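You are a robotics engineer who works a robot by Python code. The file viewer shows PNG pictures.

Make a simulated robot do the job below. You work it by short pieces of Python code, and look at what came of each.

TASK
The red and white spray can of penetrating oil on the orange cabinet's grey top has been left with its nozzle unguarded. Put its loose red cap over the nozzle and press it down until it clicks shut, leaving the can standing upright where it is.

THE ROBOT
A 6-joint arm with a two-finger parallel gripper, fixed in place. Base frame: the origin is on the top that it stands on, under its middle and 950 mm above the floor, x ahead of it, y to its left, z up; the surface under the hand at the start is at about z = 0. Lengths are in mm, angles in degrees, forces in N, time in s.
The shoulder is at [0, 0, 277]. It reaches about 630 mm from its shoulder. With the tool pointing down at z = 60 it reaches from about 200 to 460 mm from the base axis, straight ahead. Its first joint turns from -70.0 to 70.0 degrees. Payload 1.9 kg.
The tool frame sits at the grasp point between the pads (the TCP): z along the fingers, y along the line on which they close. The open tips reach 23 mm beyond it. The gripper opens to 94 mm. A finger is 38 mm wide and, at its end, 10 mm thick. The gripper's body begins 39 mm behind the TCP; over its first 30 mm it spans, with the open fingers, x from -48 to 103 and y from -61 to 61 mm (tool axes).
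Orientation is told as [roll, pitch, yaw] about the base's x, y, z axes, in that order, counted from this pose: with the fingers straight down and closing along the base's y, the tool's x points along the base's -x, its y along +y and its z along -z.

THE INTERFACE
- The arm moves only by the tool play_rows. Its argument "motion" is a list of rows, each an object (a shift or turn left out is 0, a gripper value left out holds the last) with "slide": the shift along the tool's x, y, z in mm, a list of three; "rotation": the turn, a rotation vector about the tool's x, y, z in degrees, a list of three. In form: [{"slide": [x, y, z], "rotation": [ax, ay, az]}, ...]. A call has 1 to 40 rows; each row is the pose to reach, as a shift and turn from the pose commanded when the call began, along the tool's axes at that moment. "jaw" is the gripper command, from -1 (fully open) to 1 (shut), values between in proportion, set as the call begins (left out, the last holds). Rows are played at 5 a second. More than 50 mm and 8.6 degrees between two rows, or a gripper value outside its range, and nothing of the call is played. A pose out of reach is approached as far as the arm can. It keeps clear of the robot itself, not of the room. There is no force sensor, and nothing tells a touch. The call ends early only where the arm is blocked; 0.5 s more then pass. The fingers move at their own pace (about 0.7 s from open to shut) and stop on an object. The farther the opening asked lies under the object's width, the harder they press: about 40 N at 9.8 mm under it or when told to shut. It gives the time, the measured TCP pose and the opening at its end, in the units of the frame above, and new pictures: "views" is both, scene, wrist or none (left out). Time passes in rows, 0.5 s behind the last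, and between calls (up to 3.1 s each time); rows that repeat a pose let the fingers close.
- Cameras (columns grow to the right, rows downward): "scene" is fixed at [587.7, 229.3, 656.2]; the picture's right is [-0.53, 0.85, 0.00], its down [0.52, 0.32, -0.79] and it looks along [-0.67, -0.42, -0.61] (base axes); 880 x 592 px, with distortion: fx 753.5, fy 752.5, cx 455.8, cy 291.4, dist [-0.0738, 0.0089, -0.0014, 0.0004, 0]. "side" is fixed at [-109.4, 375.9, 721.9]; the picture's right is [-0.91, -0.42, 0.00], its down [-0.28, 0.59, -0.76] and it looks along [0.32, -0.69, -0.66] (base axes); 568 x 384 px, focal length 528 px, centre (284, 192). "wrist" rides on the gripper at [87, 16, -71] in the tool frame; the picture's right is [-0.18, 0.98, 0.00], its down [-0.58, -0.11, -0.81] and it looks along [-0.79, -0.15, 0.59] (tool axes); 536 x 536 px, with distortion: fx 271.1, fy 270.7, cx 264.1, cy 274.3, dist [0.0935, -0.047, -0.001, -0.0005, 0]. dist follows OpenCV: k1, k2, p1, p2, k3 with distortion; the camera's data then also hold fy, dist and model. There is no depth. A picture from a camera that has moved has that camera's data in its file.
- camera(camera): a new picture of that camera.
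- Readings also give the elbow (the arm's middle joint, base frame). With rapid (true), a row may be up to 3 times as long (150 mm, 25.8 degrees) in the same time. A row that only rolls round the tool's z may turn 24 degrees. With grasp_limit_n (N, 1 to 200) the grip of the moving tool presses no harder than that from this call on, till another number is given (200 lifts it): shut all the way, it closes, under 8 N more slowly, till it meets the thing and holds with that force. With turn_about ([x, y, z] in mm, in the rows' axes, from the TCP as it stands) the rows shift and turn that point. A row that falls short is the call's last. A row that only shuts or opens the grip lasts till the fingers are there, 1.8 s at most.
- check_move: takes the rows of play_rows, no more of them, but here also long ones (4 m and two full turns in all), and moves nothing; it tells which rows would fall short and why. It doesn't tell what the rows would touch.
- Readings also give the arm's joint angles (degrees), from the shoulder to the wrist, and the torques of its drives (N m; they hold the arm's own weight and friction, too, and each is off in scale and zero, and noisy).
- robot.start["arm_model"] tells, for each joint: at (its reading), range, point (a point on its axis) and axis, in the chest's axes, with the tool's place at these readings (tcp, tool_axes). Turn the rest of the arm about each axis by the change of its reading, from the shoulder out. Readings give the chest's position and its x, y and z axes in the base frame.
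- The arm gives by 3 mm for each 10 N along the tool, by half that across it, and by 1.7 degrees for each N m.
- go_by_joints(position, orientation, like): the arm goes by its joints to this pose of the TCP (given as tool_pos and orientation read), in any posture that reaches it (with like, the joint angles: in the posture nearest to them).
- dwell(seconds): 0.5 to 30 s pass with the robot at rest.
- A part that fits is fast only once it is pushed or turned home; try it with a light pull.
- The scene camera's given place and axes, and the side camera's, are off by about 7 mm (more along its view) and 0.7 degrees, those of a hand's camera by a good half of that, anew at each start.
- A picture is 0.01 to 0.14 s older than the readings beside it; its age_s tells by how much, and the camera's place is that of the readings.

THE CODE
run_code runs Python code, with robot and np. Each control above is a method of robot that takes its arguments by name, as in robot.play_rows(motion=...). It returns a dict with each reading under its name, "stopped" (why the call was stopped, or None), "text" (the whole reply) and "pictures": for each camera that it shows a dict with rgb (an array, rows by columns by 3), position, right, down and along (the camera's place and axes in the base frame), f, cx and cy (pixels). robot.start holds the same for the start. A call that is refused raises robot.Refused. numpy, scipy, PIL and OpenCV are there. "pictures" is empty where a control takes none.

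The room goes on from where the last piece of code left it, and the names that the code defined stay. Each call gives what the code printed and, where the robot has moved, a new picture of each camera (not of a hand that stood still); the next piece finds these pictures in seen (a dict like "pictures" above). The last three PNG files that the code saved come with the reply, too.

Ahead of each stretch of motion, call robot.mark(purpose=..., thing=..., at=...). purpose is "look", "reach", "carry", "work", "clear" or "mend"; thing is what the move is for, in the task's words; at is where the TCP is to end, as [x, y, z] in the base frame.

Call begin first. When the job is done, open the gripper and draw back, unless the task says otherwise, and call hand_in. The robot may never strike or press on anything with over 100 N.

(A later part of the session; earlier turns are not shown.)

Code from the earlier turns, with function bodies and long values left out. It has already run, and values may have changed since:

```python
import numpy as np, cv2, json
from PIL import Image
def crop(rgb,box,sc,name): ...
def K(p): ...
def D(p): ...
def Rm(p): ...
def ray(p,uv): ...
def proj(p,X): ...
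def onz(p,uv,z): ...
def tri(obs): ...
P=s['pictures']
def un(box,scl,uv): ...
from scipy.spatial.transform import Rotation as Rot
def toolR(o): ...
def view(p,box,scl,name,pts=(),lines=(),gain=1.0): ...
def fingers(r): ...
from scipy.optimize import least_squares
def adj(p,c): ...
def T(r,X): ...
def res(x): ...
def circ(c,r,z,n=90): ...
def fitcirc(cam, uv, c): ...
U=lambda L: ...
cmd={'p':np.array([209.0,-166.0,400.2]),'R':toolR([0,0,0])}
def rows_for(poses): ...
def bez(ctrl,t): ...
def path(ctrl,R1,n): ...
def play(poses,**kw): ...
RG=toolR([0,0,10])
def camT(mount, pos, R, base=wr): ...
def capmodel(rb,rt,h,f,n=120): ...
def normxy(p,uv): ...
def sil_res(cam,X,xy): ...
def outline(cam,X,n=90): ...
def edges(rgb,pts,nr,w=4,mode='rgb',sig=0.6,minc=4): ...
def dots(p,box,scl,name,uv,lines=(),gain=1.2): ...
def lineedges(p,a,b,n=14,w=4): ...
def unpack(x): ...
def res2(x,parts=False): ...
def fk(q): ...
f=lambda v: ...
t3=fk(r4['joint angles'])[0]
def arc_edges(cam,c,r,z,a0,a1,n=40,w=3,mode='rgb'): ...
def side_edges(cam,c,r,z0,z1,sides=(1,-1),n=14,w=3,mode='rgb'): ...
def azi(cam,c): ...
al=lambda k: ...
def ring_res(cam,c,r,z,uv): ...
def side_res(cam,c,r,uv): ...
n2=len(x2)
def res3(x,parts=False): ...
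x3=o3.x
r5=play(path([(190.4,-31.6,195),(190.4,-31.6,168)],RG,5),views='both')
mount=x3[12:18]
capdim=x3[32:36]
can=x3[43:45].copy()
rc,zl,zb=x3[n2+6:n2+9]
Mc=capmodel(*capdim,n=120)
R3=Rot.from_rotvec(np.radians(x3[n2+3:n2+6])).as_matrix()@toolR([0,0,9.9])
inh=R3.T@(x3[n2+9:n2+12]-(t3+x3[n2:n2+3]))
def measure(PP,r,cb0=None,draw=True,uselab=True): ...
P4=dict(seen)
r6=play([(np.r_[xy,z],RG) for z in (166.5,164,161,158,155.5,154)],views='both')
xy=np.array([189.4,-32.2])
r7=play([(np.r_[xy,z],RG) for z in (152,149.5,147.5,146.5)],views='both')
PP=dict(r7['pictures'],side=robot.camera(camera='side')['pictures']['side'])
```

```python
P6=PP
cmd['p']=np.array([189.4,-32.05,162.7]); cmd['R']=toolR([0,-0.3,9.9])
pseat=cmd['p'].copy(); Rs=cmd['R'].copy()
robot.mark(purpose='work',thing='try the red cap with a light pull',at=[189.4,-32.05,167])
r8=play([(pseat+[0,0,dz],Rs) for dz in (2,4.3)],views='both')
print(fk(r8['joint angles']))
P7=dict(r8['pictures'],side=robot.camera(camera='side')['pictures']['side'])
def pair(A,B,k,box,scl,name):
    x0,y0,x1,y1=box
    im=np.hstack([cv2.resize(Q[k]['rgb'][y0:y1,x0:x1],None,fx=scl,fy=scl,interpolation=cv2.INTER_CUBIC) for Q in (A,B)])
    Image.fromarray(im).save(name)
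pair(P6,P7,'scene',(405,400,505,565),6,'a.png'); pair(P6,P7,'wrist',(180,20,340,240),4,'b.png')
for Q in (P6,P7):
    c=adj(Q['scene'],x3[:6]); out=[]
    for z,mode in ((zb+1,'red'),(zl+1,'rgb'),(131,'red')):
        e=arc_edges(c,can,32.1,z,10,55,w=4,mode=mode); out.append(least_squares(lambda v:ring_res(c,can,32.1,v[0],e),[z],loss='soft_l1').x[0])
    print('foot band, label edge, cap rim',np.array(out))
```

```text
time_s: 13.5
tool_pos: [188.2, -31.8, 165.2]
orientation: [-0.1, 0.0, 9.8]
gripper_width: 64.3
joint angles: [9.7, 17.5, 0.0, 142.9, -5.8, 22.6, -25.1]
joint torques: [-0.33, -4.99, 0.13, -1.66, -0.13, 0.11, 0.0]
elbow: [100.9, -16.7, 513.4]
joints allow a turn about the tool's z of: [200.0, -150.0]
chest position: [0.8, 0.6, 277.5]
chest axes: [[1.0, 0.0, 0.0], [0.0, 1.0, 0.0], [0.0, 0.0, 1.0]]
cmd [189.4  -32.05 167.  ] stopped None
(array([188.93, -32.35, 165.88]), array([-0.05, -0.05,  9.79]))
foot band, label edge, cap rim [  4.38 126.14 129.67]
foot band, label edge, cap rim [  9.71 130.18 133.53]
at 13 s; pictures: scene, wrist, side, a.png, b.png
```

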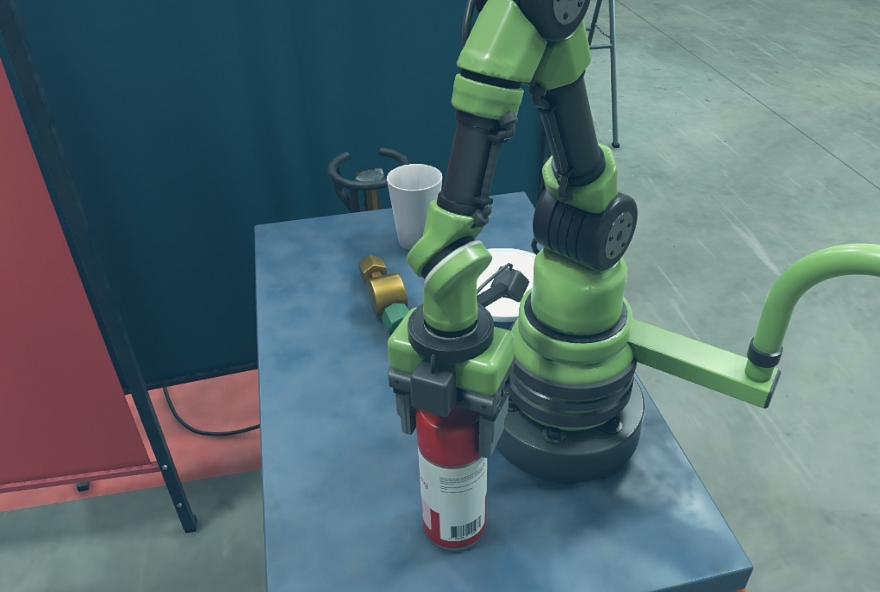

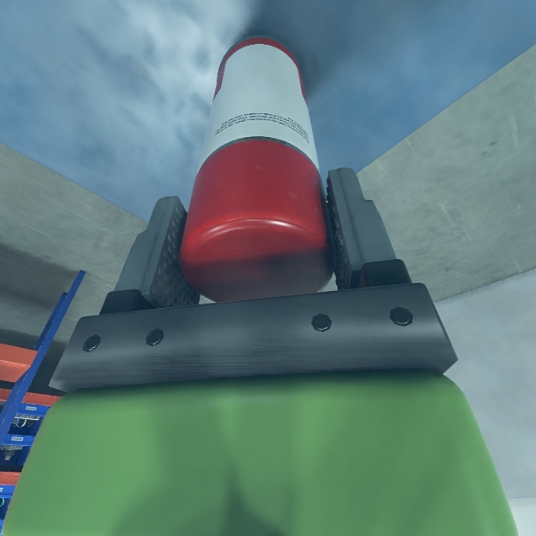

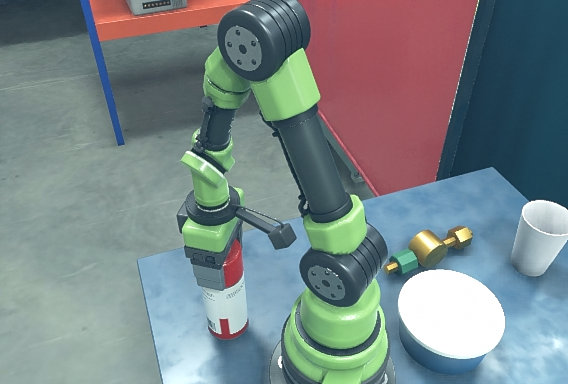

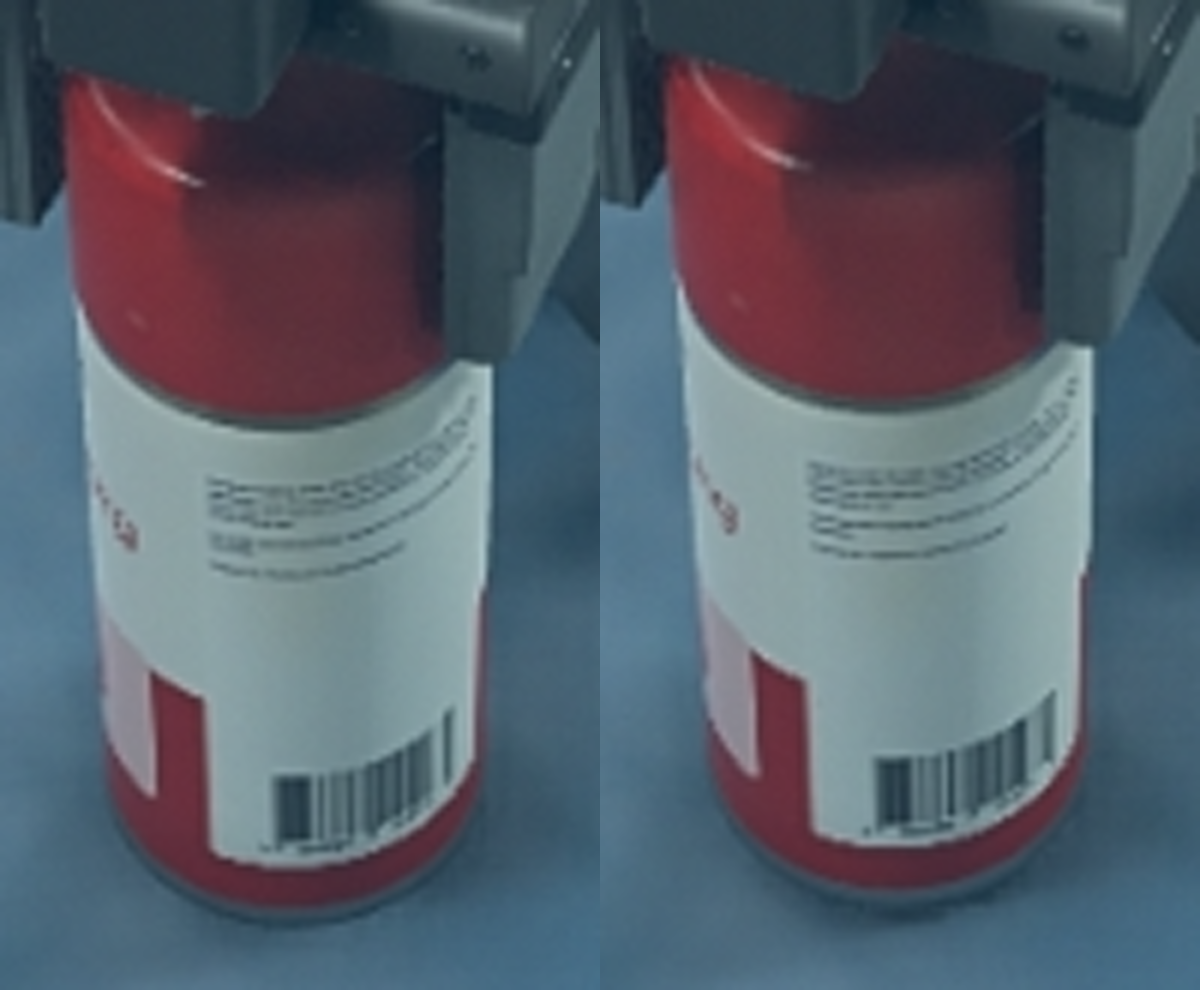

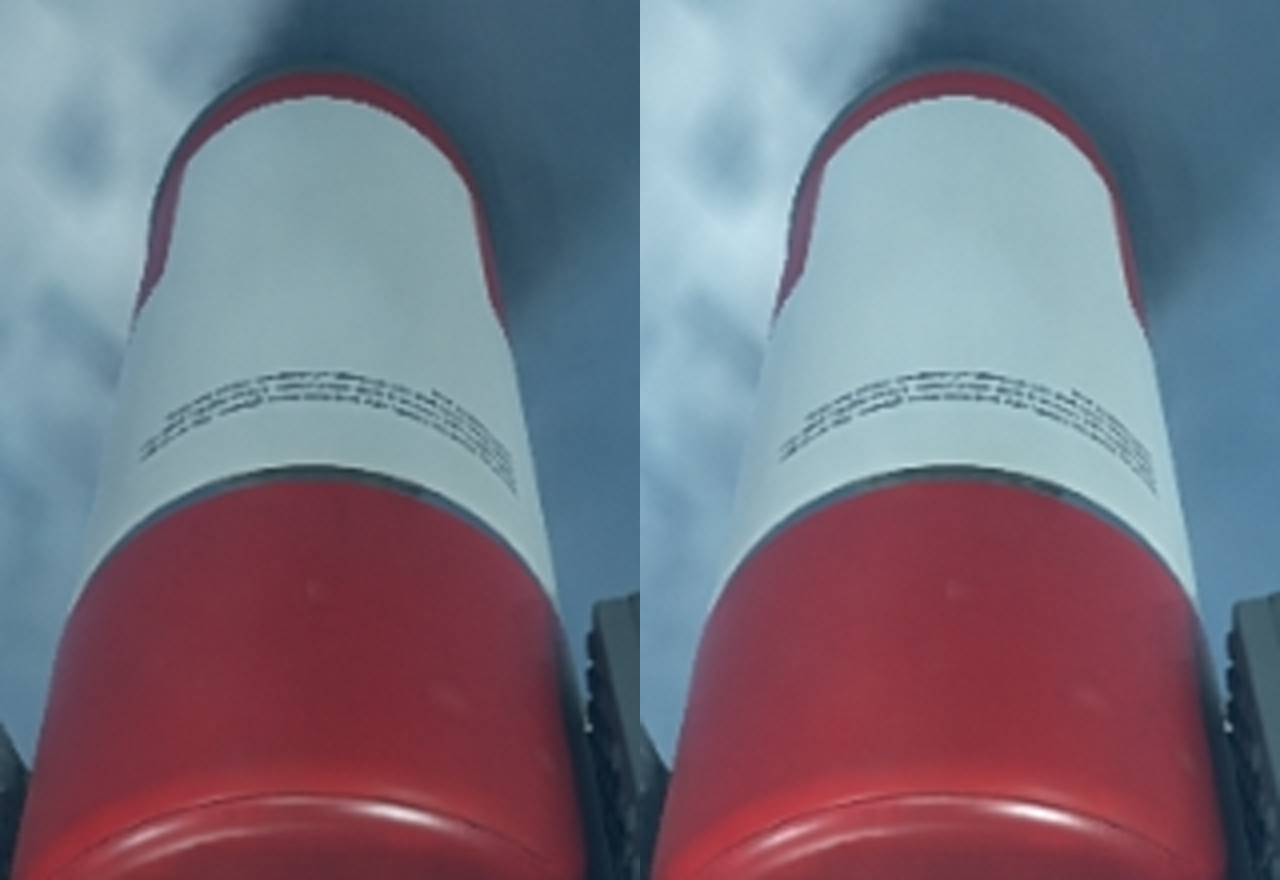

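```python
robot.mark(purpose='carry',thing='capped spray can back down on its spot',at=[189.6,-32.0,162.5])
r9=play([(np.array([189.6,-32.0,164]),RG),(np.array([189.6,-32.0,162.0]),RG)],views='none')
robot.mark(purpose='clear',thing='red cap',at=[225,-50,290])
r10=play([(cmd['p'].copy(),RG)],jaw=-1,views='none')
if r10['gripper_width']>88:
    pp=path([(189.6,-32,235),(189.6,-32,262),(225,-50,290)],RG,7)
    ck=robot.check_move(motion=rows_for(pp)); print(ck['text'])
    if 'every row' in ck['text']: r11=play(pp,views='both')
```

```text
time_s: 14.2
tool_pos: [189.5, -31.9, 163.9]
orientation: [-0.1, 0.0, 9.9]
gripper_width: 64.3
joint angles: [9.4, 18.4, 0.0, 142.9, -5.8, 21.7, -24.3]
joint torques: [-0.63, -2.96, 0.13, -1.5, -0.06, -0.12, 0.09]
elbow: [104.9, -18.6, 517.2]
joints allow a turn about the tool's z of: [200.0, -150.0]
chest position: [0.8, 0.6, 277.5]
chest axes: [[1.0, 0.0, 0.0], [0.0, 1.0, 0.0], [0.0, 0.0, 1.0]]
cmd [189.6 -32.  162. ] stopped None
time_s: 14.7
tool_pos: [189.1, -31.8, 162.1]
orientation: [-0.1, 0.0, 9.9]
gripper_width: 93.9
joint angles: [9.3, 18.7, 0.0, 142.9, -5.8, 21.3, -24.2]
joint torques: [0.05, -4.03, 0.06, -0.79, 0.01, 0.02, -0.01]
elbow: [105.0, -14.9, 513.7]
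joints allow a turn about the tool's z of: [200.0, -150.0]
chest position: [0.8, 0.6, 277.5]
chest axes: [[1.0, 0.0, 0.0], [0.0, 1.0, 0.0], [0.0, 0.0, 1.0]]
cmd [189.6 -32.  162. ] stopped None
every row is in reach
time_s: 16.7
tool_pos: [224.3, -50.2, 292.6]
orientation: [-0.1, 0.1, 9.8]
gripper_width: 93.9
joint angles: [12.4, 3.7, 0.0, 114.6, -20.3, 72.7, -42.4]
joint torques: [0.09, -4.21, 0.13, -2.76, -0.09, -0.05, 0.05]
elbow: [39.2, -8.1, 531.9]
joints allow a turn about the tool's z of: [210.0, -130.0]
chest position: [0.8, 0.6, 277.5]
chest axes: [[1.0, 0.0, 0.0], [0.0, 1.0, 0.0], [0.0, 0.0, 1.0]]
cmd [225. -50. 290.] stopped None
at 17 s; pictures: scene, wrist, side
```

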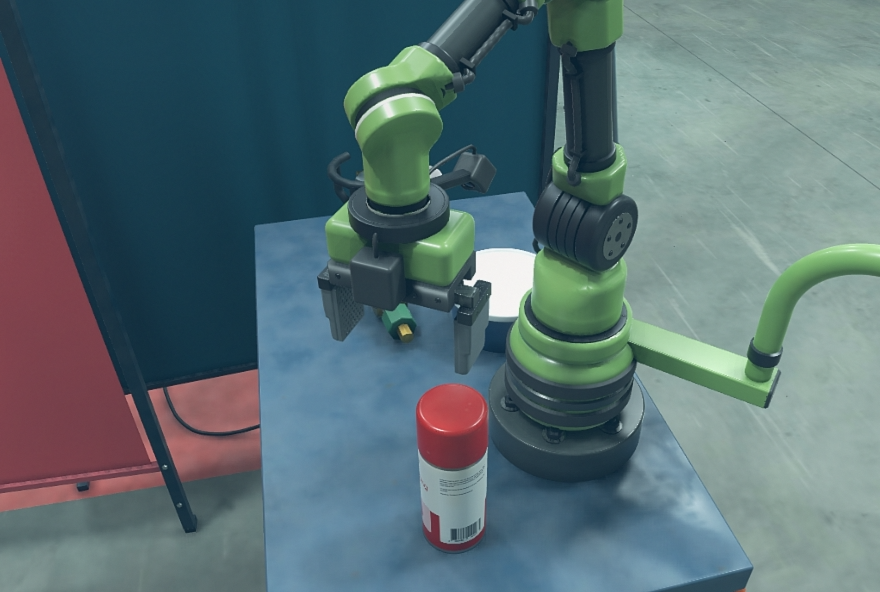

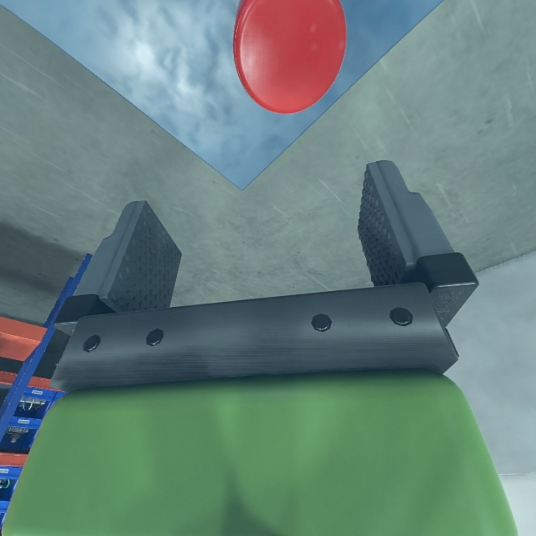

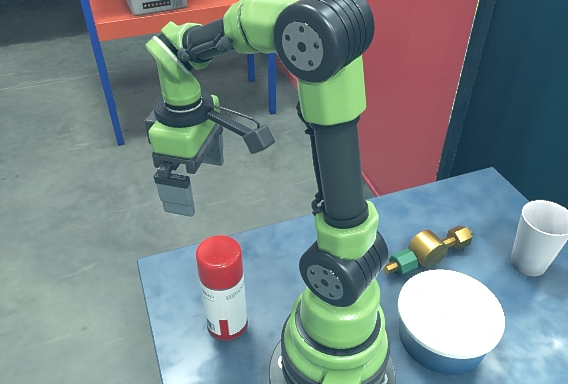

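```python
PF=dict(seen)
pair(P,PF,'scene',(400,375,505,565),5,'a.png'); pair(P,PF,'side',(180,228,265,348),7,'b.png')
CF={'scene':adj(PF['scene'],x3[:6]),'side':adj(PF['side'],x3[6:12])}
ee={}
for k,c in CF.items():
    pts,nr=outline(c,Mc+[*can,129.6]); e,ok=edges(c['rgb'],pts,nr,3,'red'); ee[k]=normxy(c,e[ok])
f=lambda v:np.concatenate([sil_res(c,Mc@Rot.from_rotvec(np.radians([v[3],v[4],0])).as_matrix().T+v[:3],ee[k]) for k,c in CF.items()])
print('cap rim centre, tilt',least_squares(f,[*can,129.6,0,0],loss='soft_l1',f_scale=.5).x)
bt={k:arc_edges(c,can,rc,zb,azi(c,can)-50,azi(c,can)+50,w=3,n=20,mode='red') for k,c in CF.items()}
print('can foot',least_squares(lambda v:np.concatenate([ring_res(c,v,rc,zb,bt[k]) for k,c in CF.items()]),can).x,'start',can)
```

```text
cap rim centre, tilt [189.83 -32.1  129.64   0.19  -0.01]
can foot [190.09 -31.5 ] start [190.59 -31.81]
at 17 s; pictures: a.png, b.png
```

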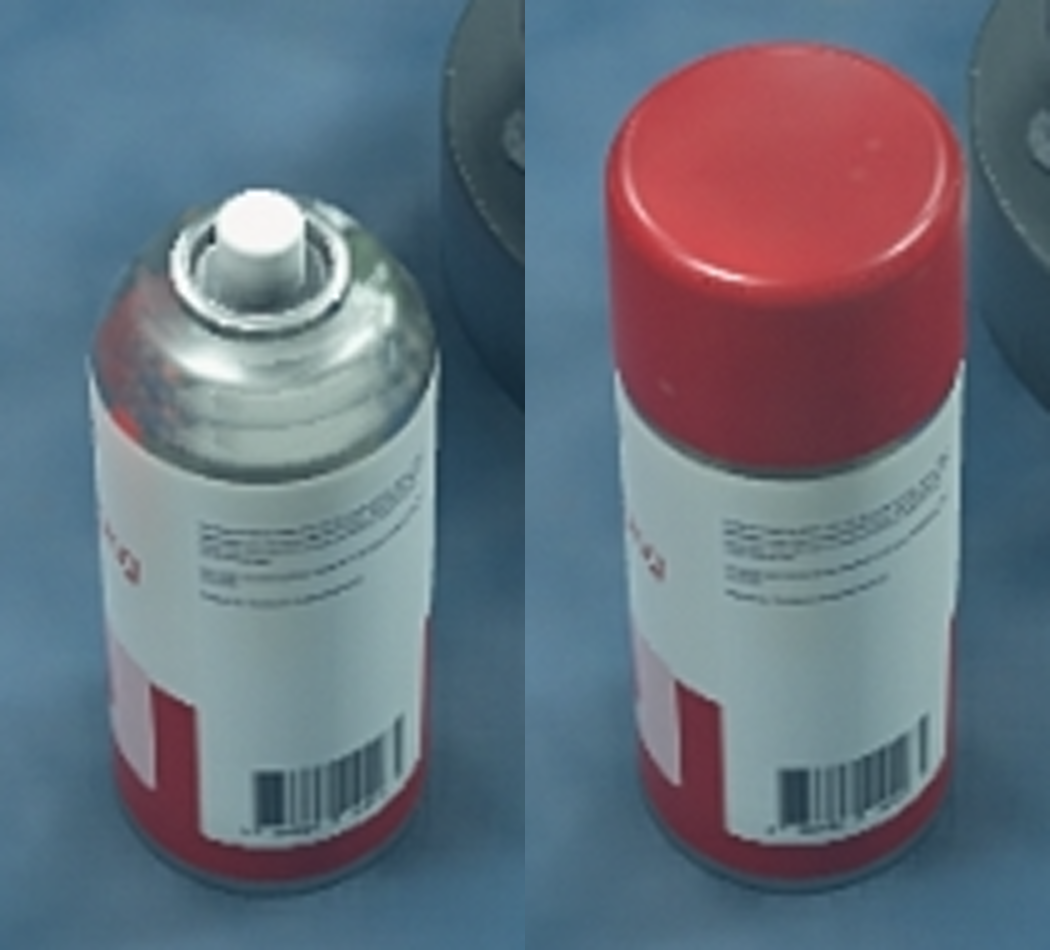

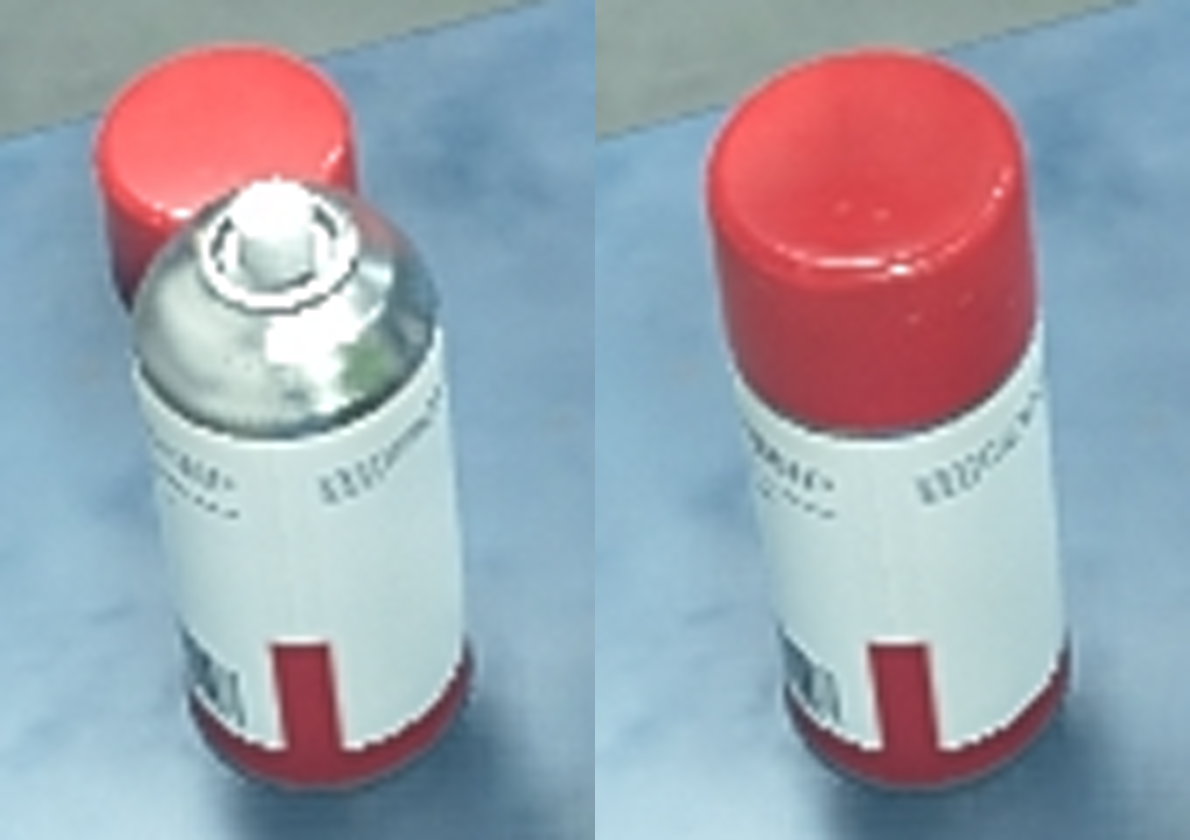

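Request:
hand_in()

```text
Handed in.
```

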